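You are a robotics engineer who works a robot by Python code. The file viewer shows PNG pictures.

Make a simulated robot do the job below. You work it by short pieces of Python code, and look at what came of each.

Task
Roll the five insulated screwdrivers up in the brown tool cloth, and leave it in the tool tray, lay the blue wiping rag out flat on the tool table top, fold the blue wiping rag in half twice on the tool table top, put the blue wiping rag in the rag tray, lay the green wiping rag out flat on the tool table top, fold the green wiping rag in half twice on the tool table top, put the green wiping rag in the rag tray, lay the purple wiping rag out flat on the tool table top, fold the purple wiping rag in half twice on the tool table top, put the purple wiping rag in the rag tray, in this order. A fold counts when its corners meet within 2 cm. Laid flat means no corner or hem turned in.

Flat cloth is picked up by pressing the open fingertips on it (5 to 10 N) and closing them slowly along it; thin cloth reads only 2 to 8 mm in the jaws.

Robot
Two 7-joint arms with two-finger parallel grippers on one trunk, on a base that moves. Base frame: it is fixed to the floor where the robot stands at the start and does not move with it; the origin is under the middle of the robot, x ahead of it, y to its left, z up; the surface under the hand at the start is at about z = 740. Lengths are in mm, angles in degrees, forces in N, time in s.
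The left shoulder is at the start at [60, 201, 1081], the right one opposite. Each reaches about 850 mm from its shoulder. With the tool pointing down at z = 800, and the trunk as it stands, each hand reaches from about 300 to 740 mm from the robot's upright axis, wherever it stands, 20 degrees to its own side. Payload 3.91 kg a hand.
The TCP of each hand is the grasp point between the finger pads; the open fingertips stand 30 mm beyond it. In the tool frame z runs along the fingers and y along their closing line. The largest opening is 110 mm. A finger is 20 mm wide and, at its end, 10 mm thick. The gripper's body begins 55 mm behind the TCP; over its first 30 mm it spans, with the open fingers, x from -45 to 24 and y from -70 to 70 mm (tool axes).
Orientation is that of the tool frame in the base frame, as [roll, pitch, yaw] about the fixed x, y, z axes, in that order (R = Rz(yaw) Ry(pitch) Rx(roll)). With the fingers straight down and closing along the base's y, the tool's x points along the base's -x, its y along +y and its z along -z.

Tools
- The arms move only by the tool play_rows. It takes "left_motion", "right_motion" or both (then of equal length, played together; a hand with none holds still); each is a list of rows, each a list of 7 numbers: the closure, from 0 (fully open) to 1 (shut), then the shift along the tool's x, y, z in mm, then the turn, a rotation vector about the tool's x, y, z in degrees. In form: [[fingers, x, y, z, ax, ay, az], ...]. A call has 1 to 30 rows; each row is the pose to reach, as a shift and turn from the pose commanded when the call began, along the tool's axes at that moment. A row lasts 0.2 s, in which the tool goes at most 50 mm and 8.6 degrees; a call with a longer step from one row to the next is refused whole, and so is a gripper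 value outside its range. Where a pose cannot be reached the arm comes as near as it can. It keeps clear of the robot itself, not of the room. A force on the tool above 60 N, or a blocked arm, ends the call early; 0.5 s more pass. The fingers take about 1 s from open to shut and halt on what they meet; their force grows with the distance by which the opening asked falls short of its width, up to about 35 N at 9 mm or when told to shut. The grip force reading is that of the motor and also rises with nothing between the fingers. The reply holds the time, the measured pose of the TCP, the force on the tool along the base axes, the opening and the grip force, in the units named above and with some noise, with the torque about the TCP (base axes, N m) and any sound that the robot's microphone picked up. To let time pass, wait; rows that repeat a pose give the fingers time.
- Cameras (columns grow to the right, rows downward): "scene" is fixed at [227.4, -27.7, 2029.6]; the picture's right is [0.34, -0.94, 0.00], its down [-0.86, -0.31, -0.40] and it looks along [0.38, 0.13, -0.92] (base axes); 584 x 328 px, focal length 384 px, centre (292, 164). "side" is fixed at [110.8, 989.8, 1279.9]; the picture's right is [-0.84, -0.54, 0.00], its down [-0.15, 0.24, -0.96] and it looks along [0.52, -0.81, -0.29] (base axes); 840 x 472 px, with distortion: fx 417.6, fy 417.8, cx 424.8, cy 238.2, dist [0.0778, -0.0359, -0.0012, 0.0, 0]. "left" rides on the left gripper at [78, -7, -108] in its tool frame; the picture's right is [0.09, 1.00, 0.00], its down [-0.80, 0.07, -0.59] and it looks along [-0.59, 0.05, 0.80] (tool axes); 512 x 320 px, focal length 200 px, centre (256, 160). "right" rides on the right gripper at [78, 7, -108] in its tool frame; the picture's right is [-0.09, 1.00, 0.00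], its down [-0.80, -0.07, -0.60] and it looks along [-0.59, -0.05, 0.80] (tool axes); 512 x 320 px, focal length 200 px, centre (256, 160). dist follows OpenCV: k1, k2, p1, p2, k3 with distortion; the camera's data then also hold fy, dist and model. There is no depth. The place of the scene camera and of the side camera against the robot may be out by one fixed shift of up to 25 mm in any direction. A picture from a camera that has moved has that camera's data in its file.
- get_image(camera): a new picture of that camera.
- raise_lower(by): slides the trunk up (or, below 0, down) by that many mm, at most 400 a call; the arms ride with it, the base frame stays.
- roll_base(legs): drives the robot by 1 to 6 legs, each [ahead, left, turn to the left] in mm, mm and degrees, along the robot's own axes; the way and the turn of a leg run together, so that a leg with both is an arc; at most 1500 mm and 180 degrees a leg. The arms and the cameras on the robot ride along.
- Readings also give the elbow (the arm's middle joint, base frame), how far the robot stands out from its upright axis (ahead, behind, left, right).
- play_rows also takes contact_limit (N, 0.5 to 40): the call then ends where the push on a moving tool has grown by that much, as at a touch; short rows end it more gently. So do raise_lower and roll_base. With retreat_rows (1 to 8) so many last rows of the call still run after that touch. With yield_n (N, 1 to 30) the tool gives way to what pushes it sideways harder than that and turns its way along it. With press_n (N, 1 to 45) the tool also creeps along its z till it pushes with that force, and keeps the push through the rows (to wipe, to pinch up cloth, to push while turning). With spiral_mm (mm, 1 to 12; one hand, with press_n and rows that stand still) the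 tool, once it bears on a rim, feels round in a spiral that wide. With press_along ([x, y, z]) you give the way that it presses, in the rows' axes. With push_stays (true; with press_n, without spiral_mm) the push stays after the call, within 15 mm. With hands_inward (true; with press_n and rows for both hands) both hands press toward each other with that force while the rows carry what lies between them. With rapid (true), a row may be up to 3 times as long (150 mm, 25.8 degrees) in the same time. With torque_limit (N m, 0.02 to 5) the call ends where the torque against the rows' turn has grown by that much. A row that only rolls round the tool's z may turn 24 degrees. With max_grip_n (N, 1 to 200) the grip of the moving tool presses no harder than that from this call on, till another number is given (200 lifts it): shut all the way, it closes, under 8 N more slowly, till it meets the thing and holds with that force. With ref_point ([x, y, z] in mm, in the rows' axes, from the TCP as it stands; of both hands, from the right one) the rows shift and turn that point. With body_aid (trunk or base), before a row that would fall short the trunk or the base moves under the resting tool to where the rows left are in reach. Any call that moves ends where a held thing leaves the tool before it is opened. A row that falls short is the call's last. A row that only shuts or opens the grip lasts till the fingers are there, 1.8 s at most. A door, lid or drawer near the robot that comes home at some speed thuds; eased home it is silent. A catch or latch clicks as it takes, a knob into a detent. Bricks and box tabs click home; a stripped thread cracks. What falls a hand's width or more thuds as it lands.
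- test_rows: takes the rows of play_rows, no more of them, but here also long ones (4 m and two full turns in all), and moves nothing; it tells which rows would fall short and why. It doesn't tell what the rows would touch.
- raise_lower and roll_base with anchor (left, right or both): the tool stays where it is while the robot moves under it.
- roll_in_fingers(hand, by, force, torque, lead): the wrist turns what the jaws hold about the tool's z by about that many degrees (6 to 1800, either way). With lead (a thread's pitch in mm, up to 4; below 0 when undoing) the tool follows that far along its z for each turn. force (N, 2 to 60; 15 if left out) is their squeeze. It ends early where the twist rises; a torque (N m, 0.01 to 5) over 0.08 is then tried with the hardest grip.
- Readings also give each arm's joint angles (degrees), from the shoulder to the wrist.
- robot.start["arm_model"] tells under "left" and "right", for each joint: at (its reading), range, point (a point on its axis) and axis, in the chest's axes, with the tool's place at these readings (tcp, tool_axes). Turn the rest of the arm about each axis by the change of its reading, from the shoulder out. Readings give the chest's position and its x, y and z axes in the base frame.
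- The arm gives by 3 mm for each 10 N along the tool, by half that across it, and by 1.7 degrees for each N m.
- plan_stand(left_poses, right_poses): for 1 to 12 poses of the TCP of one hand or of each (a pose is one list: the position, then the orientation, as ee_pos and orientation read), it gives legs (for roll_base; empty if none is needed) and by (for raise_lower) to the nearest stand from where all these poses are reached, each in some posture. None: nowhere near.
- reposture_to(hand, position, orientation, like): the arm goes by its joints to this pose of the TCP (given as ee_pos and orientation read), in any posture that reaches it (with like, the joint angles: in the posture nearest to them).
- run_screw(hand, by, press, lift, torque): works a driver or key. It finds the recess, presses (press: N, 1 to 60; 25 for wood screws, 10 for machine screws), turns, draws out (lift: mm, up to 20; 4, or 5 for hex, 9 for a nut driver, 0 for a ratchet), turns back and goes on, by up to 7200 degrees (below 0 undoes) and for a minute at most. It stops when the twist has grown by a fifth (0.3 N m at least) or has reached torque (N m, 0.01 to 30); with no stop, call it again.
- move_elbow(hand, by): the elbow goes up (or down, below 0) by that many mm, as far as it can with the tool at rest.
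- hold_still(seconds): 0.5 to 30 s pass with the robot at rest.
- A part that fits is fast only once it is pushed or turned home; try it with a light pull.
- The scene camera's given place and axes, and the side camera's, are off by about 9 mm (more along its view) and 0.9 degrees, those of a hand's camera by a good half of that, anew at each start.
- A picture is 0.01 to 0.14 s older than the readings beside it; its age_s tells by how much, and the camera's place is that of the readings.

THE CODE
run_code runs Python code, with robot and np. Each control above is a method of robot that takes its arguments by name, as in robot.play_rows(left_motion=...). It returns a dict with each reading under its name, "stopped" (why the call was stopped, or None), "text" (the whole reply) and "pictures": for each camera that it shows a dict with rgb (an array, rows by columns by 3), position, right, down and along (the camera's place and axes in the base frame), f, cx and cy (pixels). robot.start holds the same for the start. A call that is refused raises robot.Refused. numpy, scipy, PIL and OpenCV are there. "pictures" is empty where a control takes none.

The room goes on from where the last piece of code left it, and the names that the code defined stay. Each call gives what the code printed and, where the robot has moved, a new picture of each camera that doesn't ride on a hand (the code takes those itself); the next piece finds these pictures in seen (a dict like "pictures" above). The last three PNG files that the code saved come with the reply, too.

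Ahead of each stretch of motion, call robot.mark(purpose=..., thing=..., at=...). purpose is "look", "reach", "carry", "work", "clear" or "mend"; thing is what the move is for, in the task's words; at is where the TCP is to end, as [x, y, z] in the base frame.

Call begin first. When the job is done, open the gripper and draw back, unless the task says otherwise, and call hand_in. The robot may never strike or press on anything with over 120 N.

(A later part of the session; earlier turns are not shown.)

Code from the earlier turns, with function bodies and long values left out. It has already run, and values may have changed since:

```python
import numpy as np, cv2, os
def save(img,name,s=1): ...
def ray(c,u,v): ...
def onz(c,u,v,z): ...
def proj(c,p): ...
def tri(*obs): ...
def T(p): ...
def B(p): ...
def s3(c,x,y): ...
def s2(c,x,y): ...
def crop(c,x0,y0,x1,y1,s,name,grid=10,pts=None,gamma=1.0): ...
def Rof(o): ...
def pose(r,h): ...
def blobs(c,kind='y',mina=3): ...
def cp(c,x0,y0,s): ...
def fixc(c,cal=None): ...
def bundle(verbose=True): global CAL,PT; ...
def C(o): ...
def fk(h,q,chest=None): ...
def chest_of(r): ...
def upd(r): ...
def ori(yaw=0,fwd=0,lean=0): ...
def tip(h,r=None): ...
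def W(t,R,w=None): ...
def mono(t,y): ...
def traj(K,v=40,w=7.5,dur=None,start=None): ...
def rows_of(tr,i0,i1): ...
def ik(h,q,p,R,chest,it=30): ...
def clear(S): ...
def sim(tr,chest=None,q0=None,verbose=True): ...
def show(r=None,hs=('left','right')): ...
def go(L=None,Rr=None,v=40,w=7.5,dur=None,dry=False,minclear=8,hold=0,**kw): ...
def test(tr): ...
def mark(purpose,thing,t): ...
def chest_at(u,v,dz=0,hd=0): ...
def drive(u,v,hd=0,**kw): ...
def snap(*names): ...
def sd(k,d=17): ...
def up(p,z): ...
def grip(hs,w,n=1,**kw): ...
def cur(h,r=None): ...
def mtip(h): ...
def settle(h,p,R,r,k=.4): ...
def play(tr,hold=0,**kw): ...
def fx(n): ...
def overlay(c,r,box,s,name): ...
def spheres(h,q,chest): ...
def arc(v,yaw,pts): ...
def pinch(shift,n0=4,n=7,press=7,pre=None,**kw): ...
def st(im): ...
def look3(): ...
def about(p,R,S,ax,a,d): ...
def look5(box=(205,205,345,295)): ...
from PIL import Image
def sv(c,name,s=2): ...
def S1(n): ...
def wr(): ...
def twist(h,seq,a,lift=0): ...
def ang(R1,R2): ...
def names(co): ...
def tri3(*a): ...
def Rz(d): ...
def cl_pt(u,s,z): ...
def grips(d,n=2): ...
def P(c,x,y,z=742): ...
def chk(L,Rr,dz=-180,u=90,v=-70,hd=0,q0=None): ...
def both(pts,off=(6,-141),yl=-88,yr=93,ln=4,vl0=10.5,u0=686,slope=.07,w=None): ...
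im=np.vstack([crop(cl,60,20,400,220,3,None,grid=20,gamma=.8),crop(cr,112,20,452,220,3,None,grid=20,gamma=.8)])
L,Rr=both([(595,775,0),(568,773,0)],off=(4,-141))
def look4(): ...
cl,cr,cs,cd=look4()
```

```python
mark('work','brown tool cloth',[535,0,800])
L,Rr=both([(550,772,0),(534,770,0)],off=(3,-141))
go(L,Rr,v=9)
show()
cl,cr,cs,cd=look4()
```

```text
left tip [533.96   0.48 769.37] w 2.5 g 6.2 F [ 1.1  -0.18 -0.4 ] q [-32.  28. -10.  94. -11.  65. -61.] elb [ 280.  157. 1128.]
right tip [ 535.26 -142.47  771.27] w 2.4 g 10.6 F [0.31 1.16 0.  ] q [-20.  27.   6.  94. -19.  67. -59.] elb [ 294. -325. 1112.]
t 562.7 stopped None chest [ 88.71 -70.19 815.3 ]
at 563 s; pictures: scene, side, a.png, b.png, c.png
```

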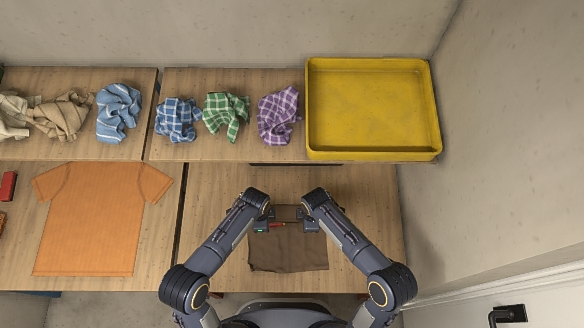

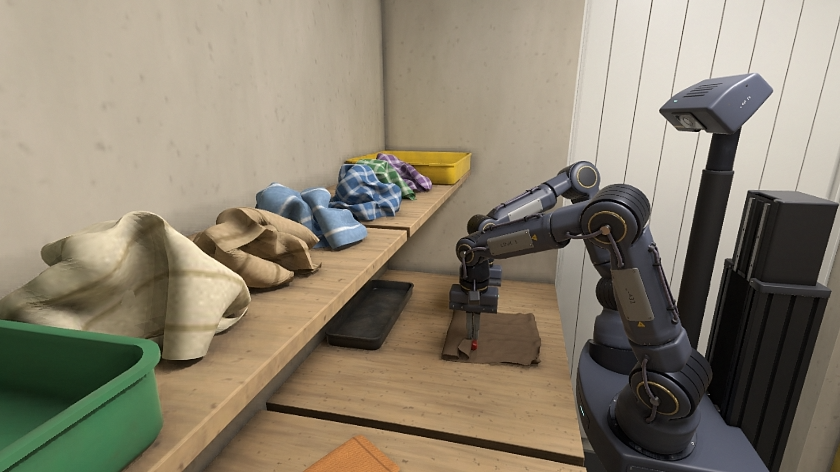

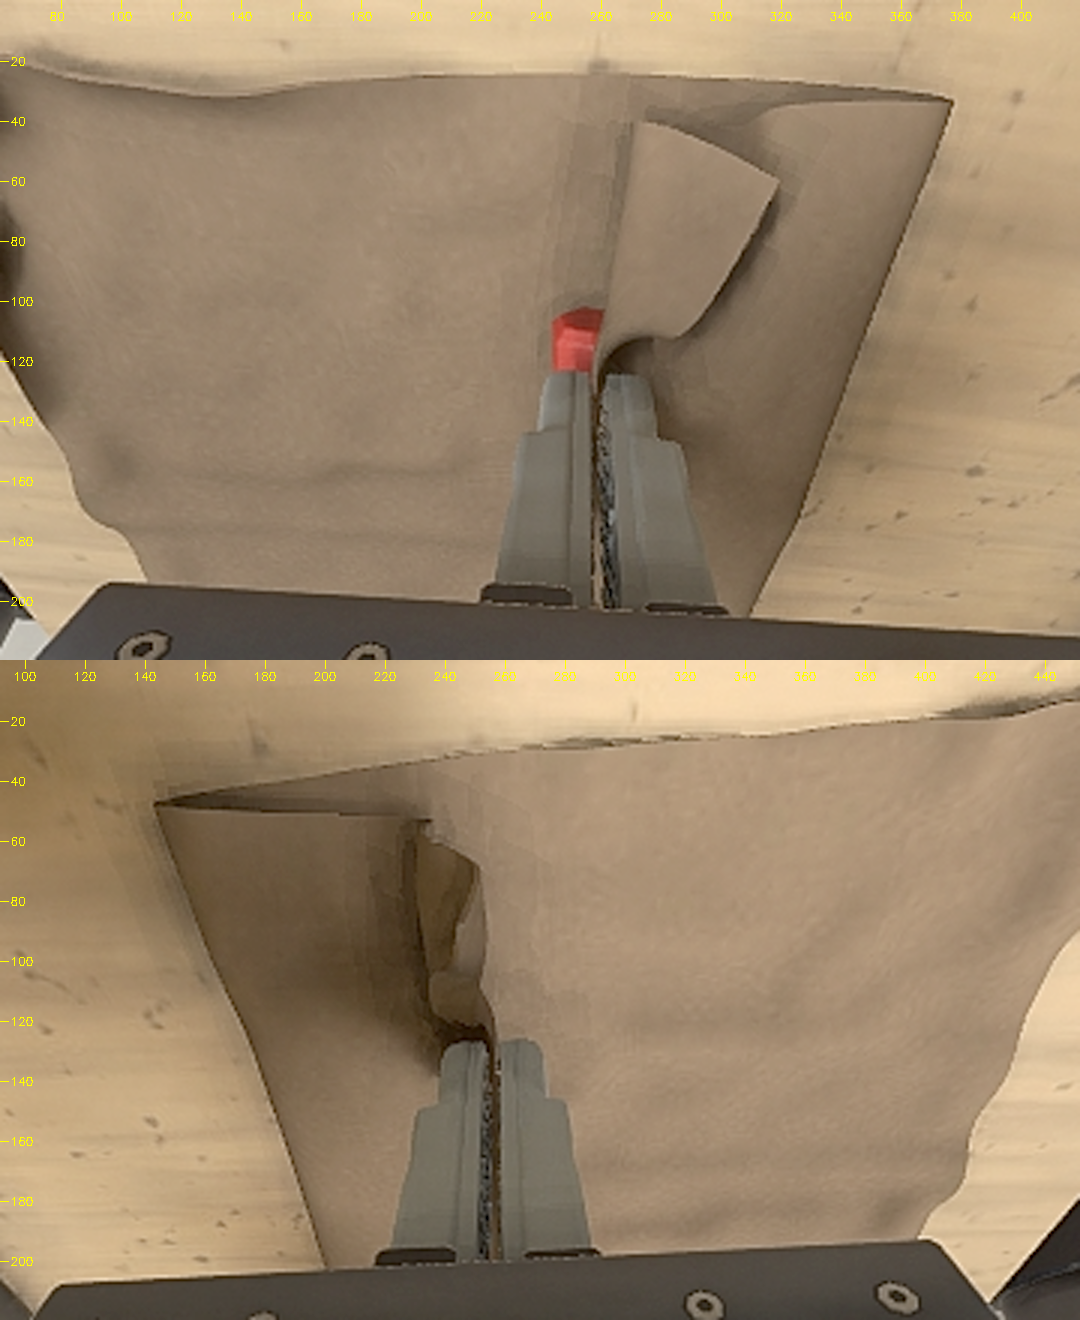

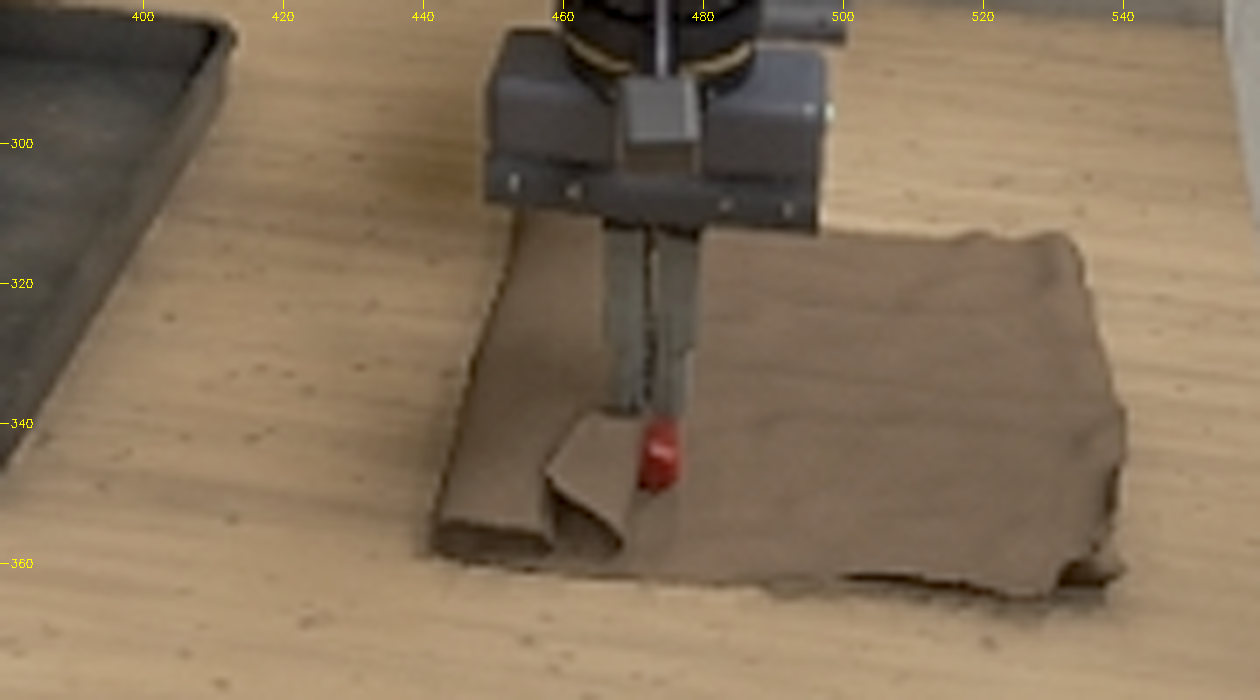

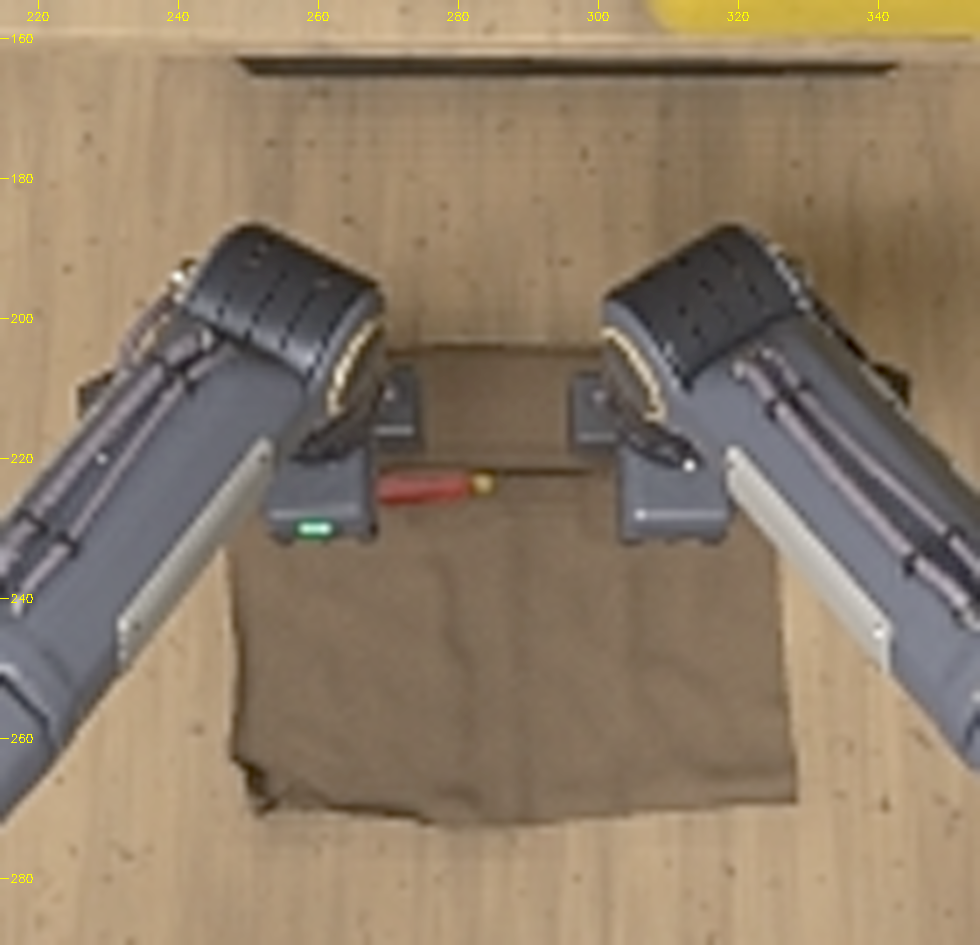

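```python
for xy in [(252,269),(259,267),(262,268),(270,270),(284,272),(300,271),(313,270),(328,269)]: print(P(cs,*xy))
mark('clear','brown tool cloth',[495,0,796])
L=[W([523,0,767.5],ori(-88,0,-4),22),W([497,-2,765],ori(-88,0,-4),24)]
Rr=[W([525,-143,766],ori(93,0,4),22),W([499,-145,762],ori(93,0,4),24)]
go(L,Rr,v=12,dur=[3,3])
mark('reach','brown tool cloth',[398,10,795])
L=[W([455,2,778],ori(-88,0,-3),29),W([400,8,768],ori(-88,0,-2),29)]
Rr=[W([457,-155,778],ori(93,0,3),29),W([402,-172,768],ori(93,0,2),29)]
go(L,Rr,v=32)
show()
cl,cr,cs,cd=look4()
```

```text
[381.7  39.2 742. ]
[388.3  16.4 742. ]
[385.2   6.4 742. ]
[379.  -20.2 742. ]
[373.1 -66.4 742. ]
[ 376.8 -119.   742. ]
[ 380.5 -161.8  742. ]
[ 384.2 -211.3  742. ]
left tip [398.31   7.65 768.12] w 28.2 g 0.0 F [-0.26 -0.12 -0.6 ] q [-42.  10.  -7. 119. -15.  62. -45.] elb [ 194.  208. 1139.]
right tip [ 401.48 -172.71  768.22] w 28.4 g 0.2 F [-0.47  0.17 -0.4 ] q [-23.   7.   8. 120. -19.  63. -51.] elb [ 191. -368. 1136.]
t 567.3 stopped None chest [ 88.36 -70.27 815.3 ]
at 567 s; pictures: scene, side, a.png, b.png, c.png
```

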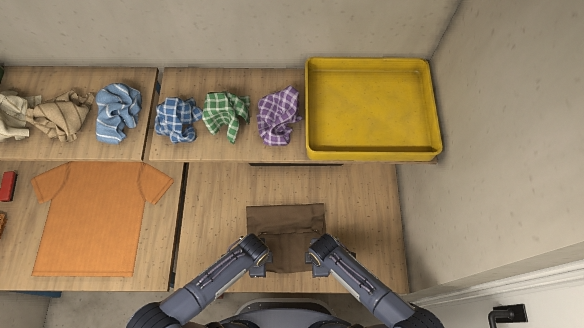

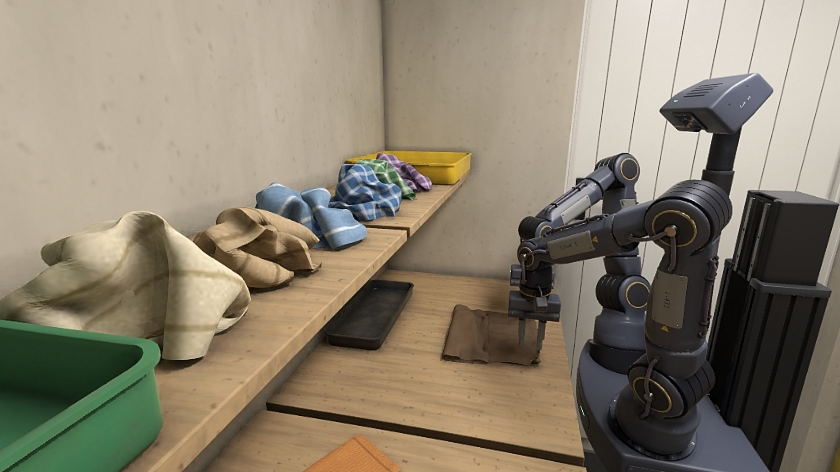

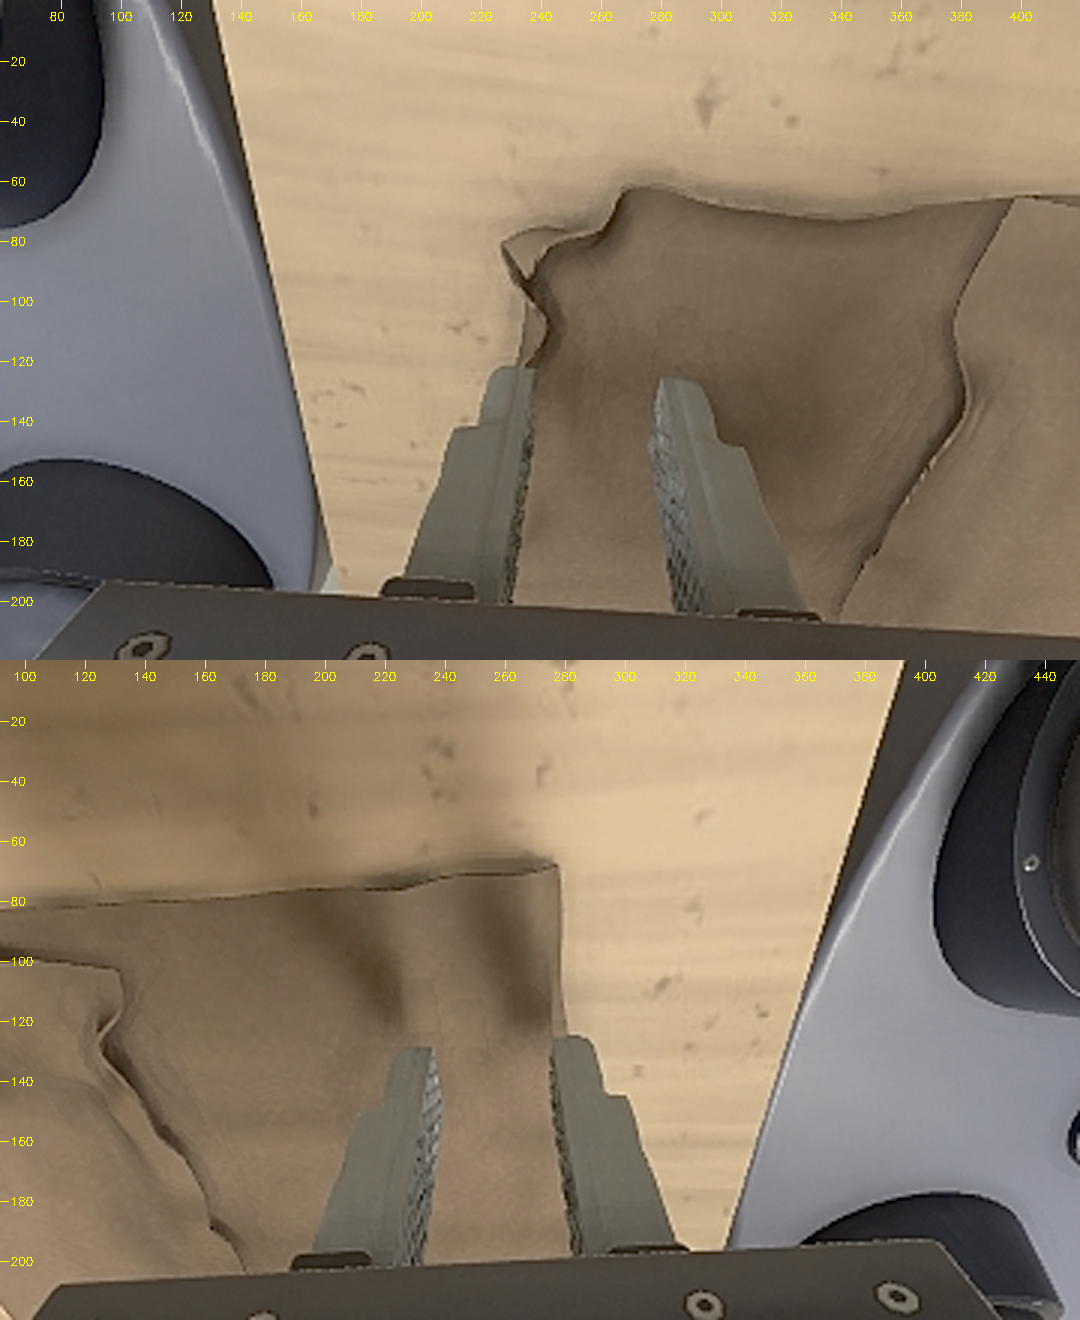

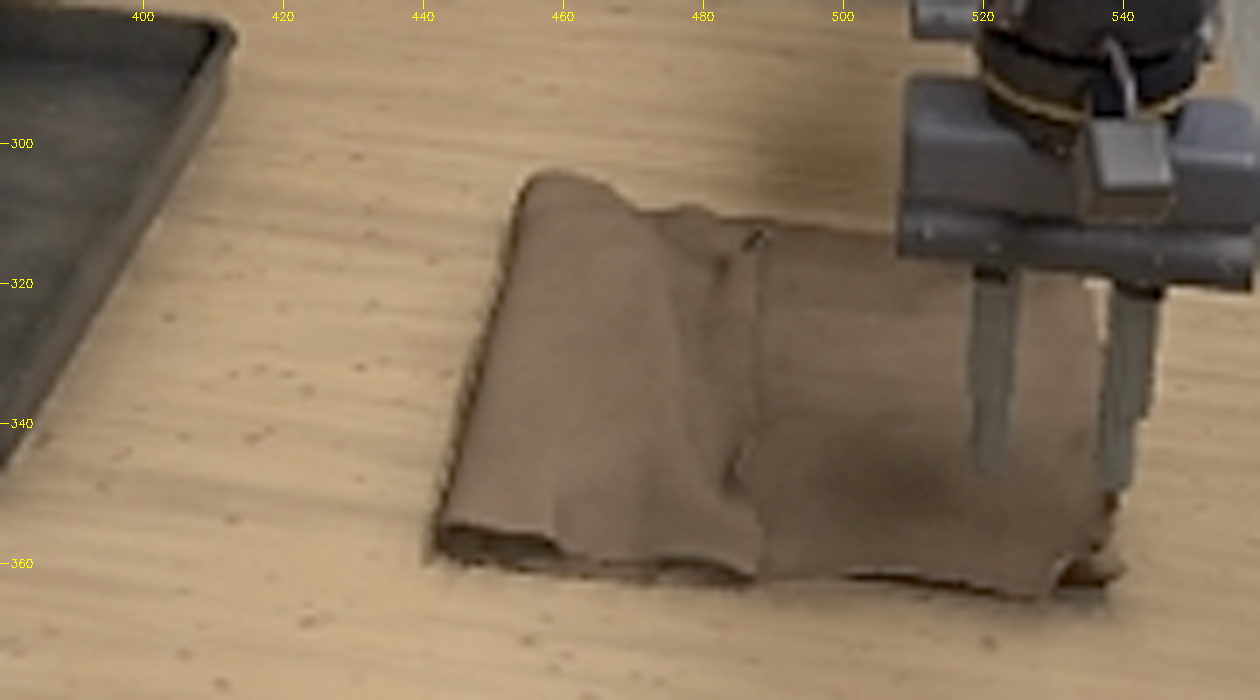

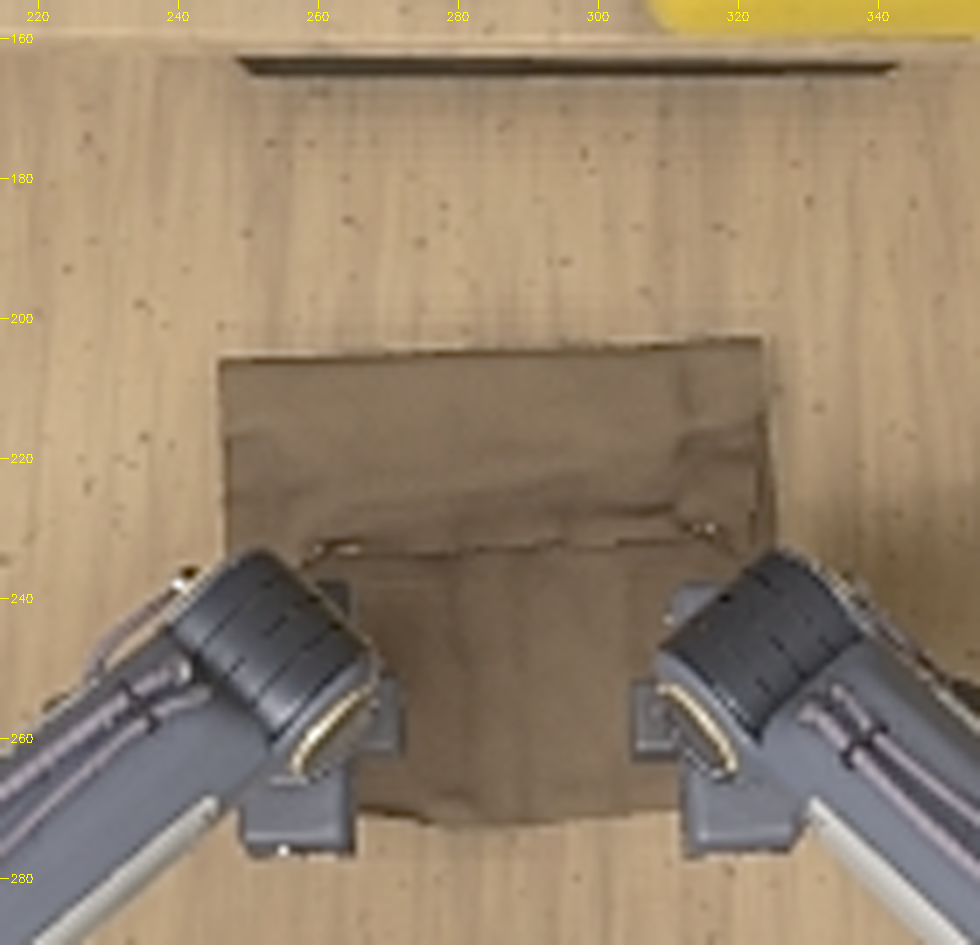

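```python
for xy in [(227,82),(234,105),(233,120),(378,105),(366,160),(345,195)]: print('L',P(cl,*xy))
for xy in [(277,68),(279,110),(281,125),(132,103),(146,152),(173,203)]: print('R',P(cr,*xy))
for xy in [(246.5,206),(285,205),(323,203.3),(247,225),(324,222)]: print('S',P(cs,*xy,755))
```

```text
L [372.2  34.6 742. ]
L [378.3  17.3 742. ]
L [378.1   4.  742. ]
L [492.3  31.1 742. ]
L [508.4 -23.2 742. ]
L [507.8 -73.8 742. ]
R [ 384.  -216.5  742. ]
R [ 381.2 -183.5  742. ]
R [ 378.9 -169.3  742. ]
R [ 502.3 -193.3  742. ]
R [ 509.5 -143.6  742. ]
R [505.3 -66.7 742. ]
S [593.2  67.9 755. ]
S [598.2 -66.1 755. ]
S [ 605.8 -198.8  755. ]
S [525.9  62.4 755. ]
S [ 539.  -200.7  755. ]
at 567 s; pictures: none, as the robot has not moved
```

```python
mark('reach','brown tool cloth',[398,2,772])
go([W([398,4,753],ori(-88,0,-2),29),W([398,3,744.5],ori(-88,0,-2),29)],[W([399.5,-172,753],ori(92,0,2),29),W([399,-172,744.5],ori(92,0,2),29)],v=15)
r=pinch({'left':[10,0,0],'right':[10,0,0]})
show()
cl,cr,cs,cd=look4()
```

```text
left tip [405.55   1.42 742.62] w 1.9 g 1.2 F [-2.02  0.29  5.1 ] q [-43.  14. -11. 119. -14.  57. -47.] elb [ 212.  189. 1140.]
right tip [ 407.38 -170.19  741.61] w 2.6 g 6.8 F [-1.3  -0.07  9.9 ] q [-22.  11.   7. 121. -20.  59. -50.] elb [ 209. -364. 1132.]
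t 571.1 stopped None chest [ 89.27 -68.9  811.9 ]
at 571 s; pictures: scene, side, a.png, b.png, c.png
```

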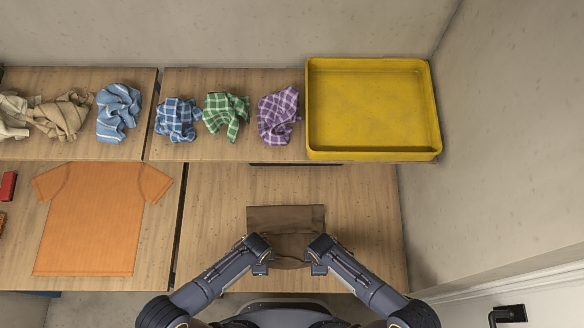

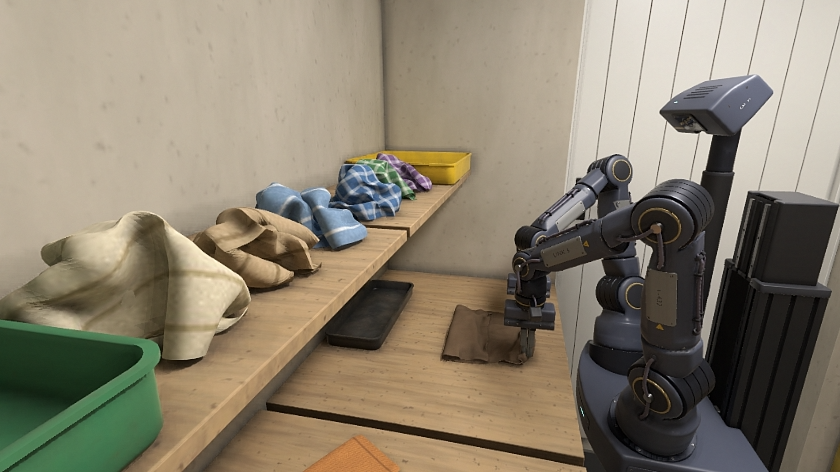

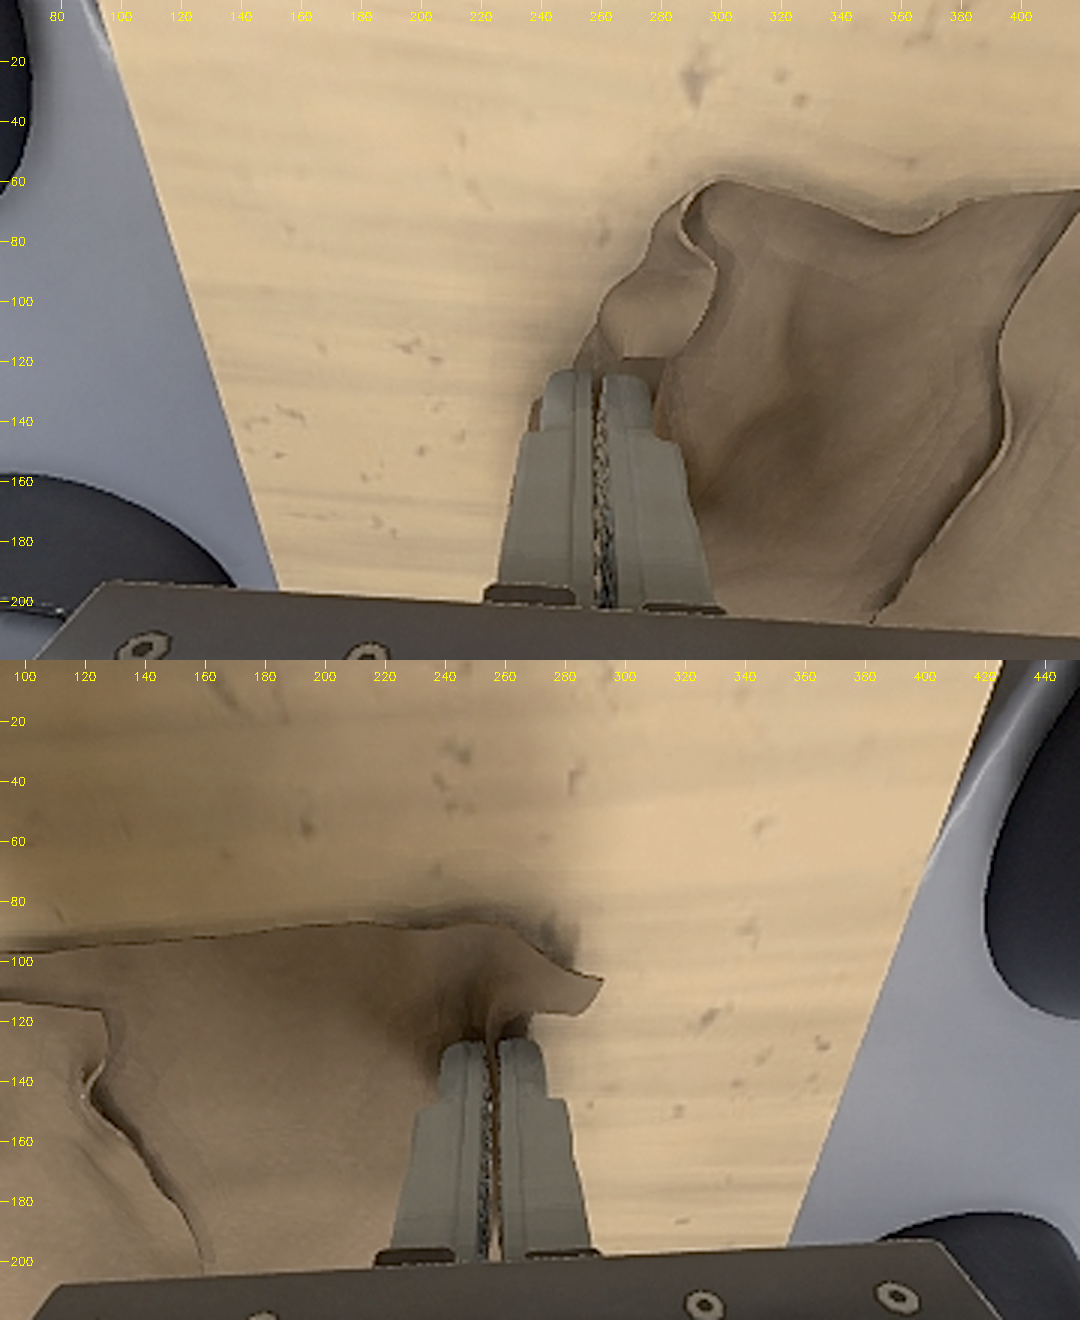

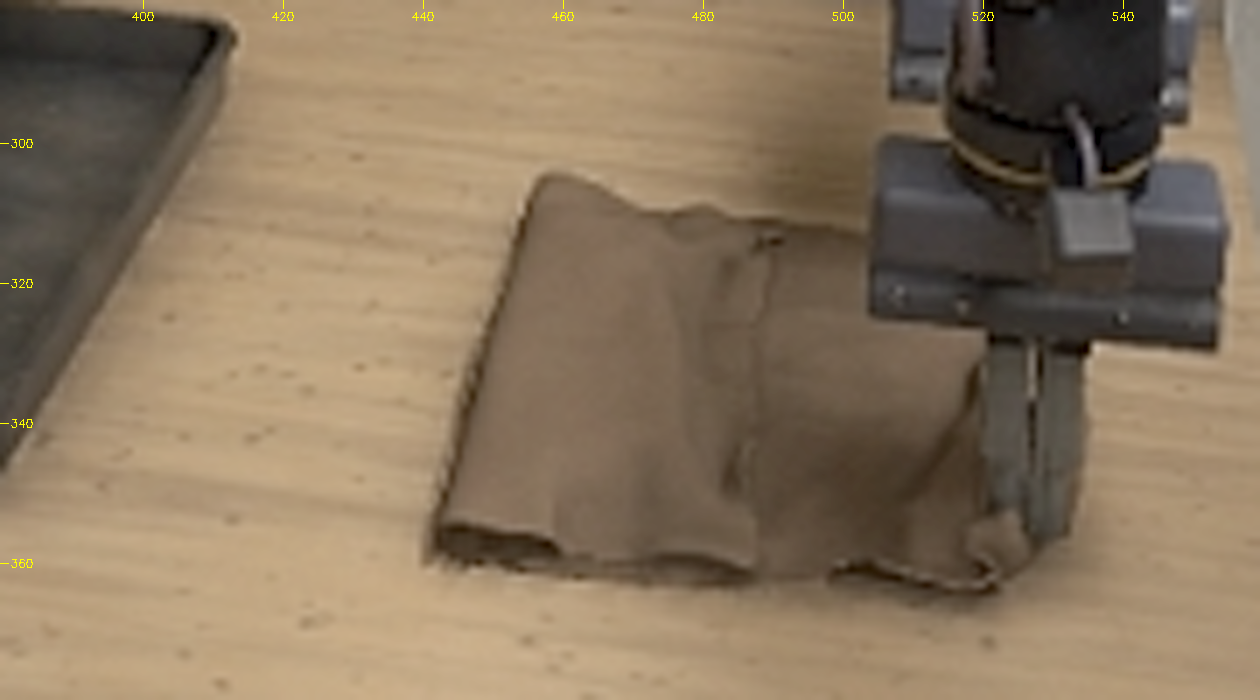

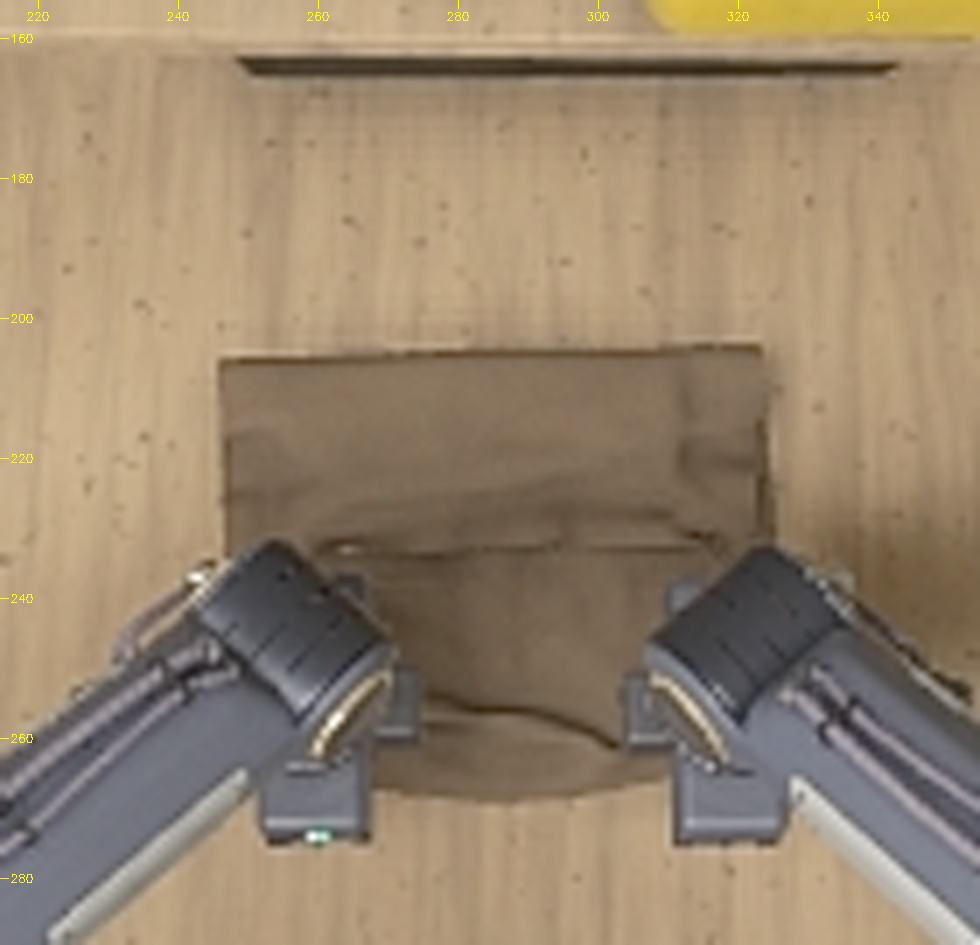

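```python
upd(robot.hold_still(seconds=0.5));show()
cl=S1('left');crop(cl,200,40,380,210,7,'a.png',grid=10,gamma=.7)
cd=S1('side');crop(cd,480,320,560,375,14,'b.png',grid=10,gamma=.7)
```

```text
left tip [405.51   1.46 742.52] w 1.9 g 1.7 F [-1.58  0.03  5.3 ] q [-43.  14. -11. 119. -14.  57. -47.] elb [ 212.  189. 1140.]
right tip [ 407.33 -170.19  741.61] w 2.6 g 6.5 F [-2.26 -0.68  8.2 ] q [-22.  11.   7. 121. -20.  59. -50.] elb [ 209. -364. 1132.]
t 571.6 stopped None chest [ 89.27 -68.9  811.9 ]
at 572 s; pictures: scene, side, a.png, b.png
```

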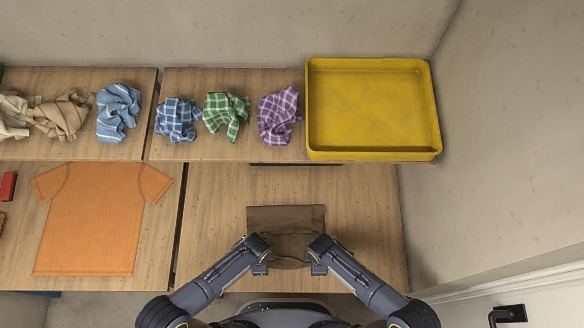

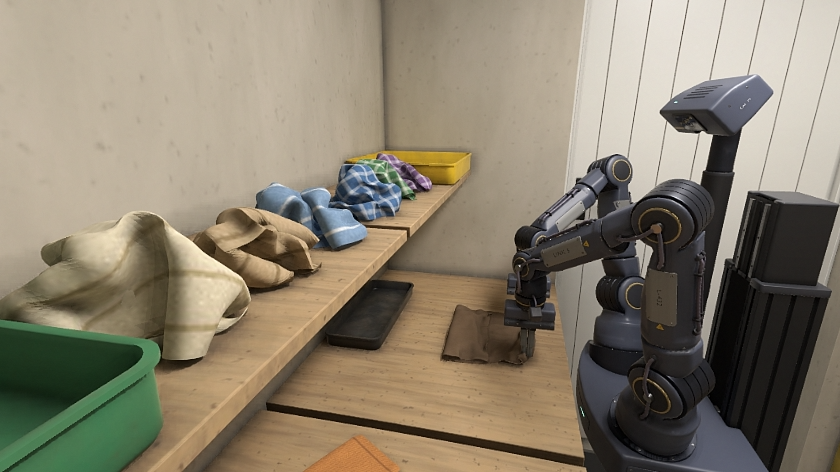

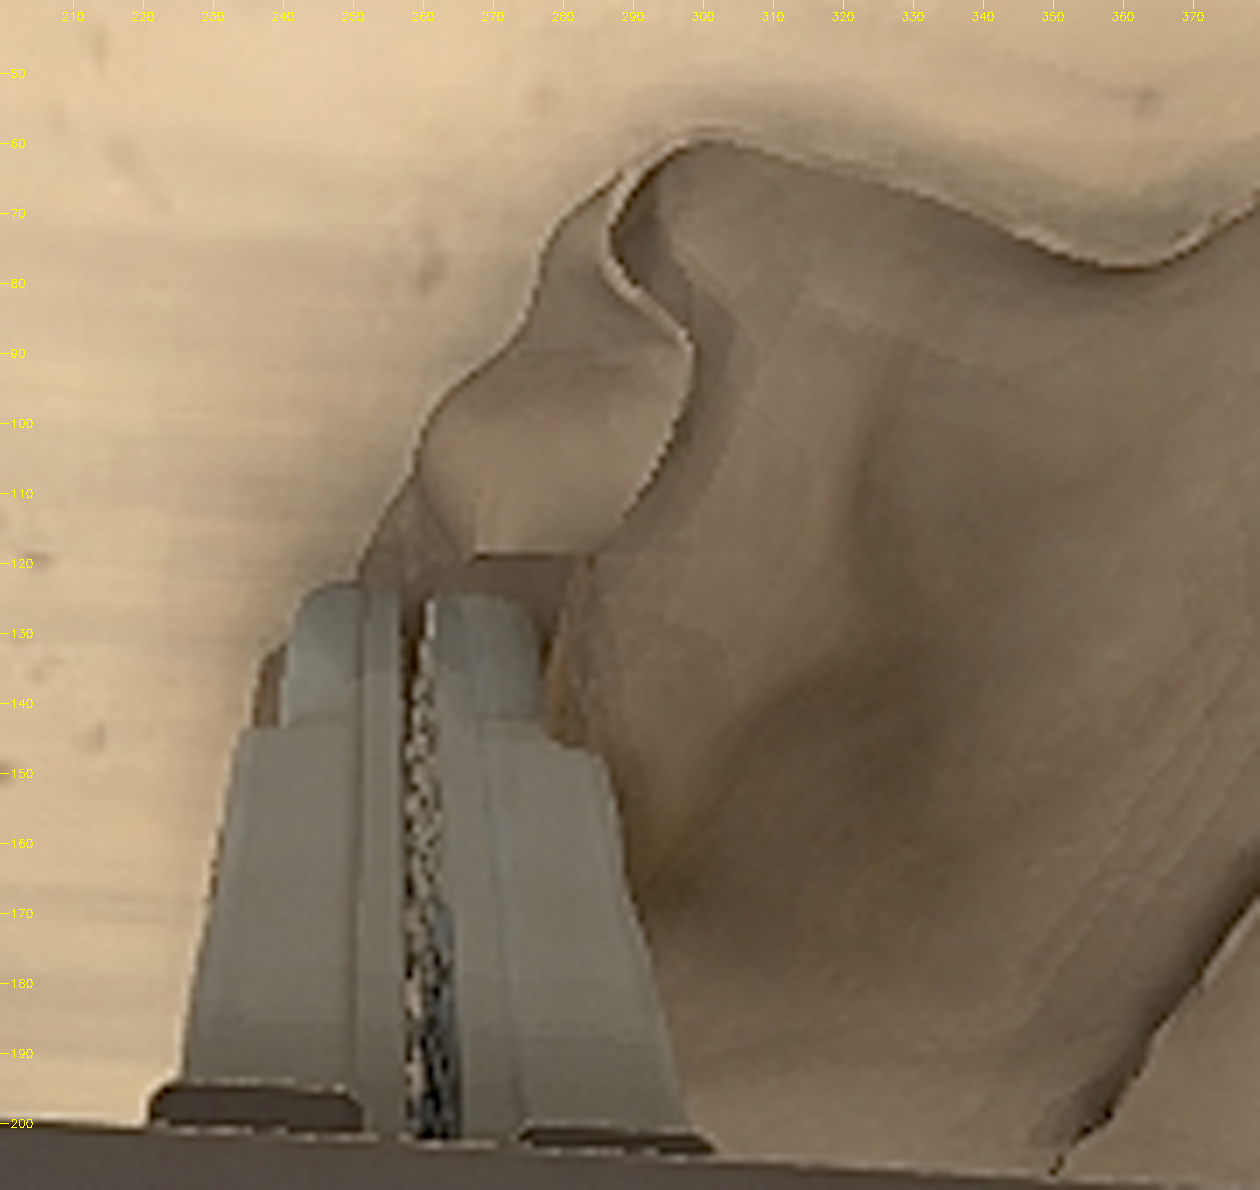

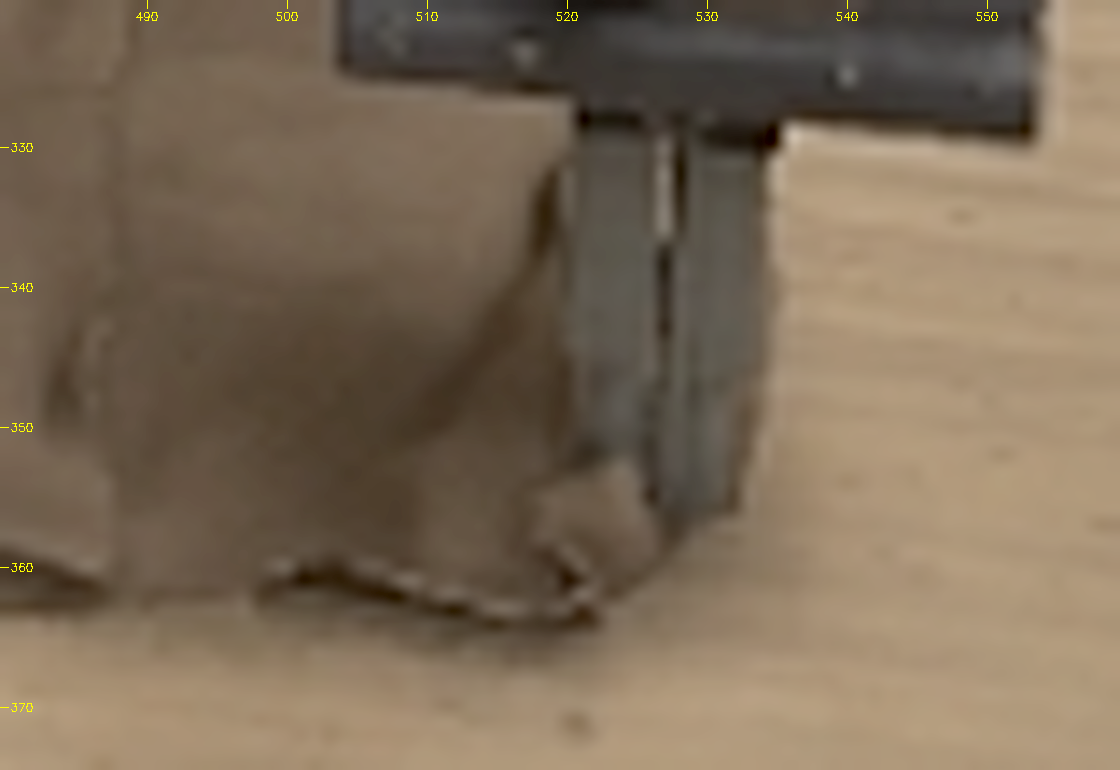

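```python
mark('work','brown tool cloth',[412,2,790])
go([W([410,2,760],ori(-88,0,-2))],[W([412,-170,760],ori(92,0,2))],v=12)
show()
cl,cr,cs,cd=look4()
```

```text
left tip [411.01   3.72 758.31] w 0.4 g 27.5 F [-0.1  -0.28  0.  ] q [-44.  13. -10. 117. -15.  61. -46.] elb [ 204.  196. 1138.]
right tip [ 411.22 -170.65  757.42] w 2.4 g 6.0 F [-1.48  0.31  0.3 ] q [-22.   9.   8. 119. -19.  62. -51.] elb [ 202. -366. 1134.]
t 572.8 stopped None chest [ 89.72 -68.85 811.8 ]
at 573 s; pictures: scene, side, a.png, b.png, c.png
```

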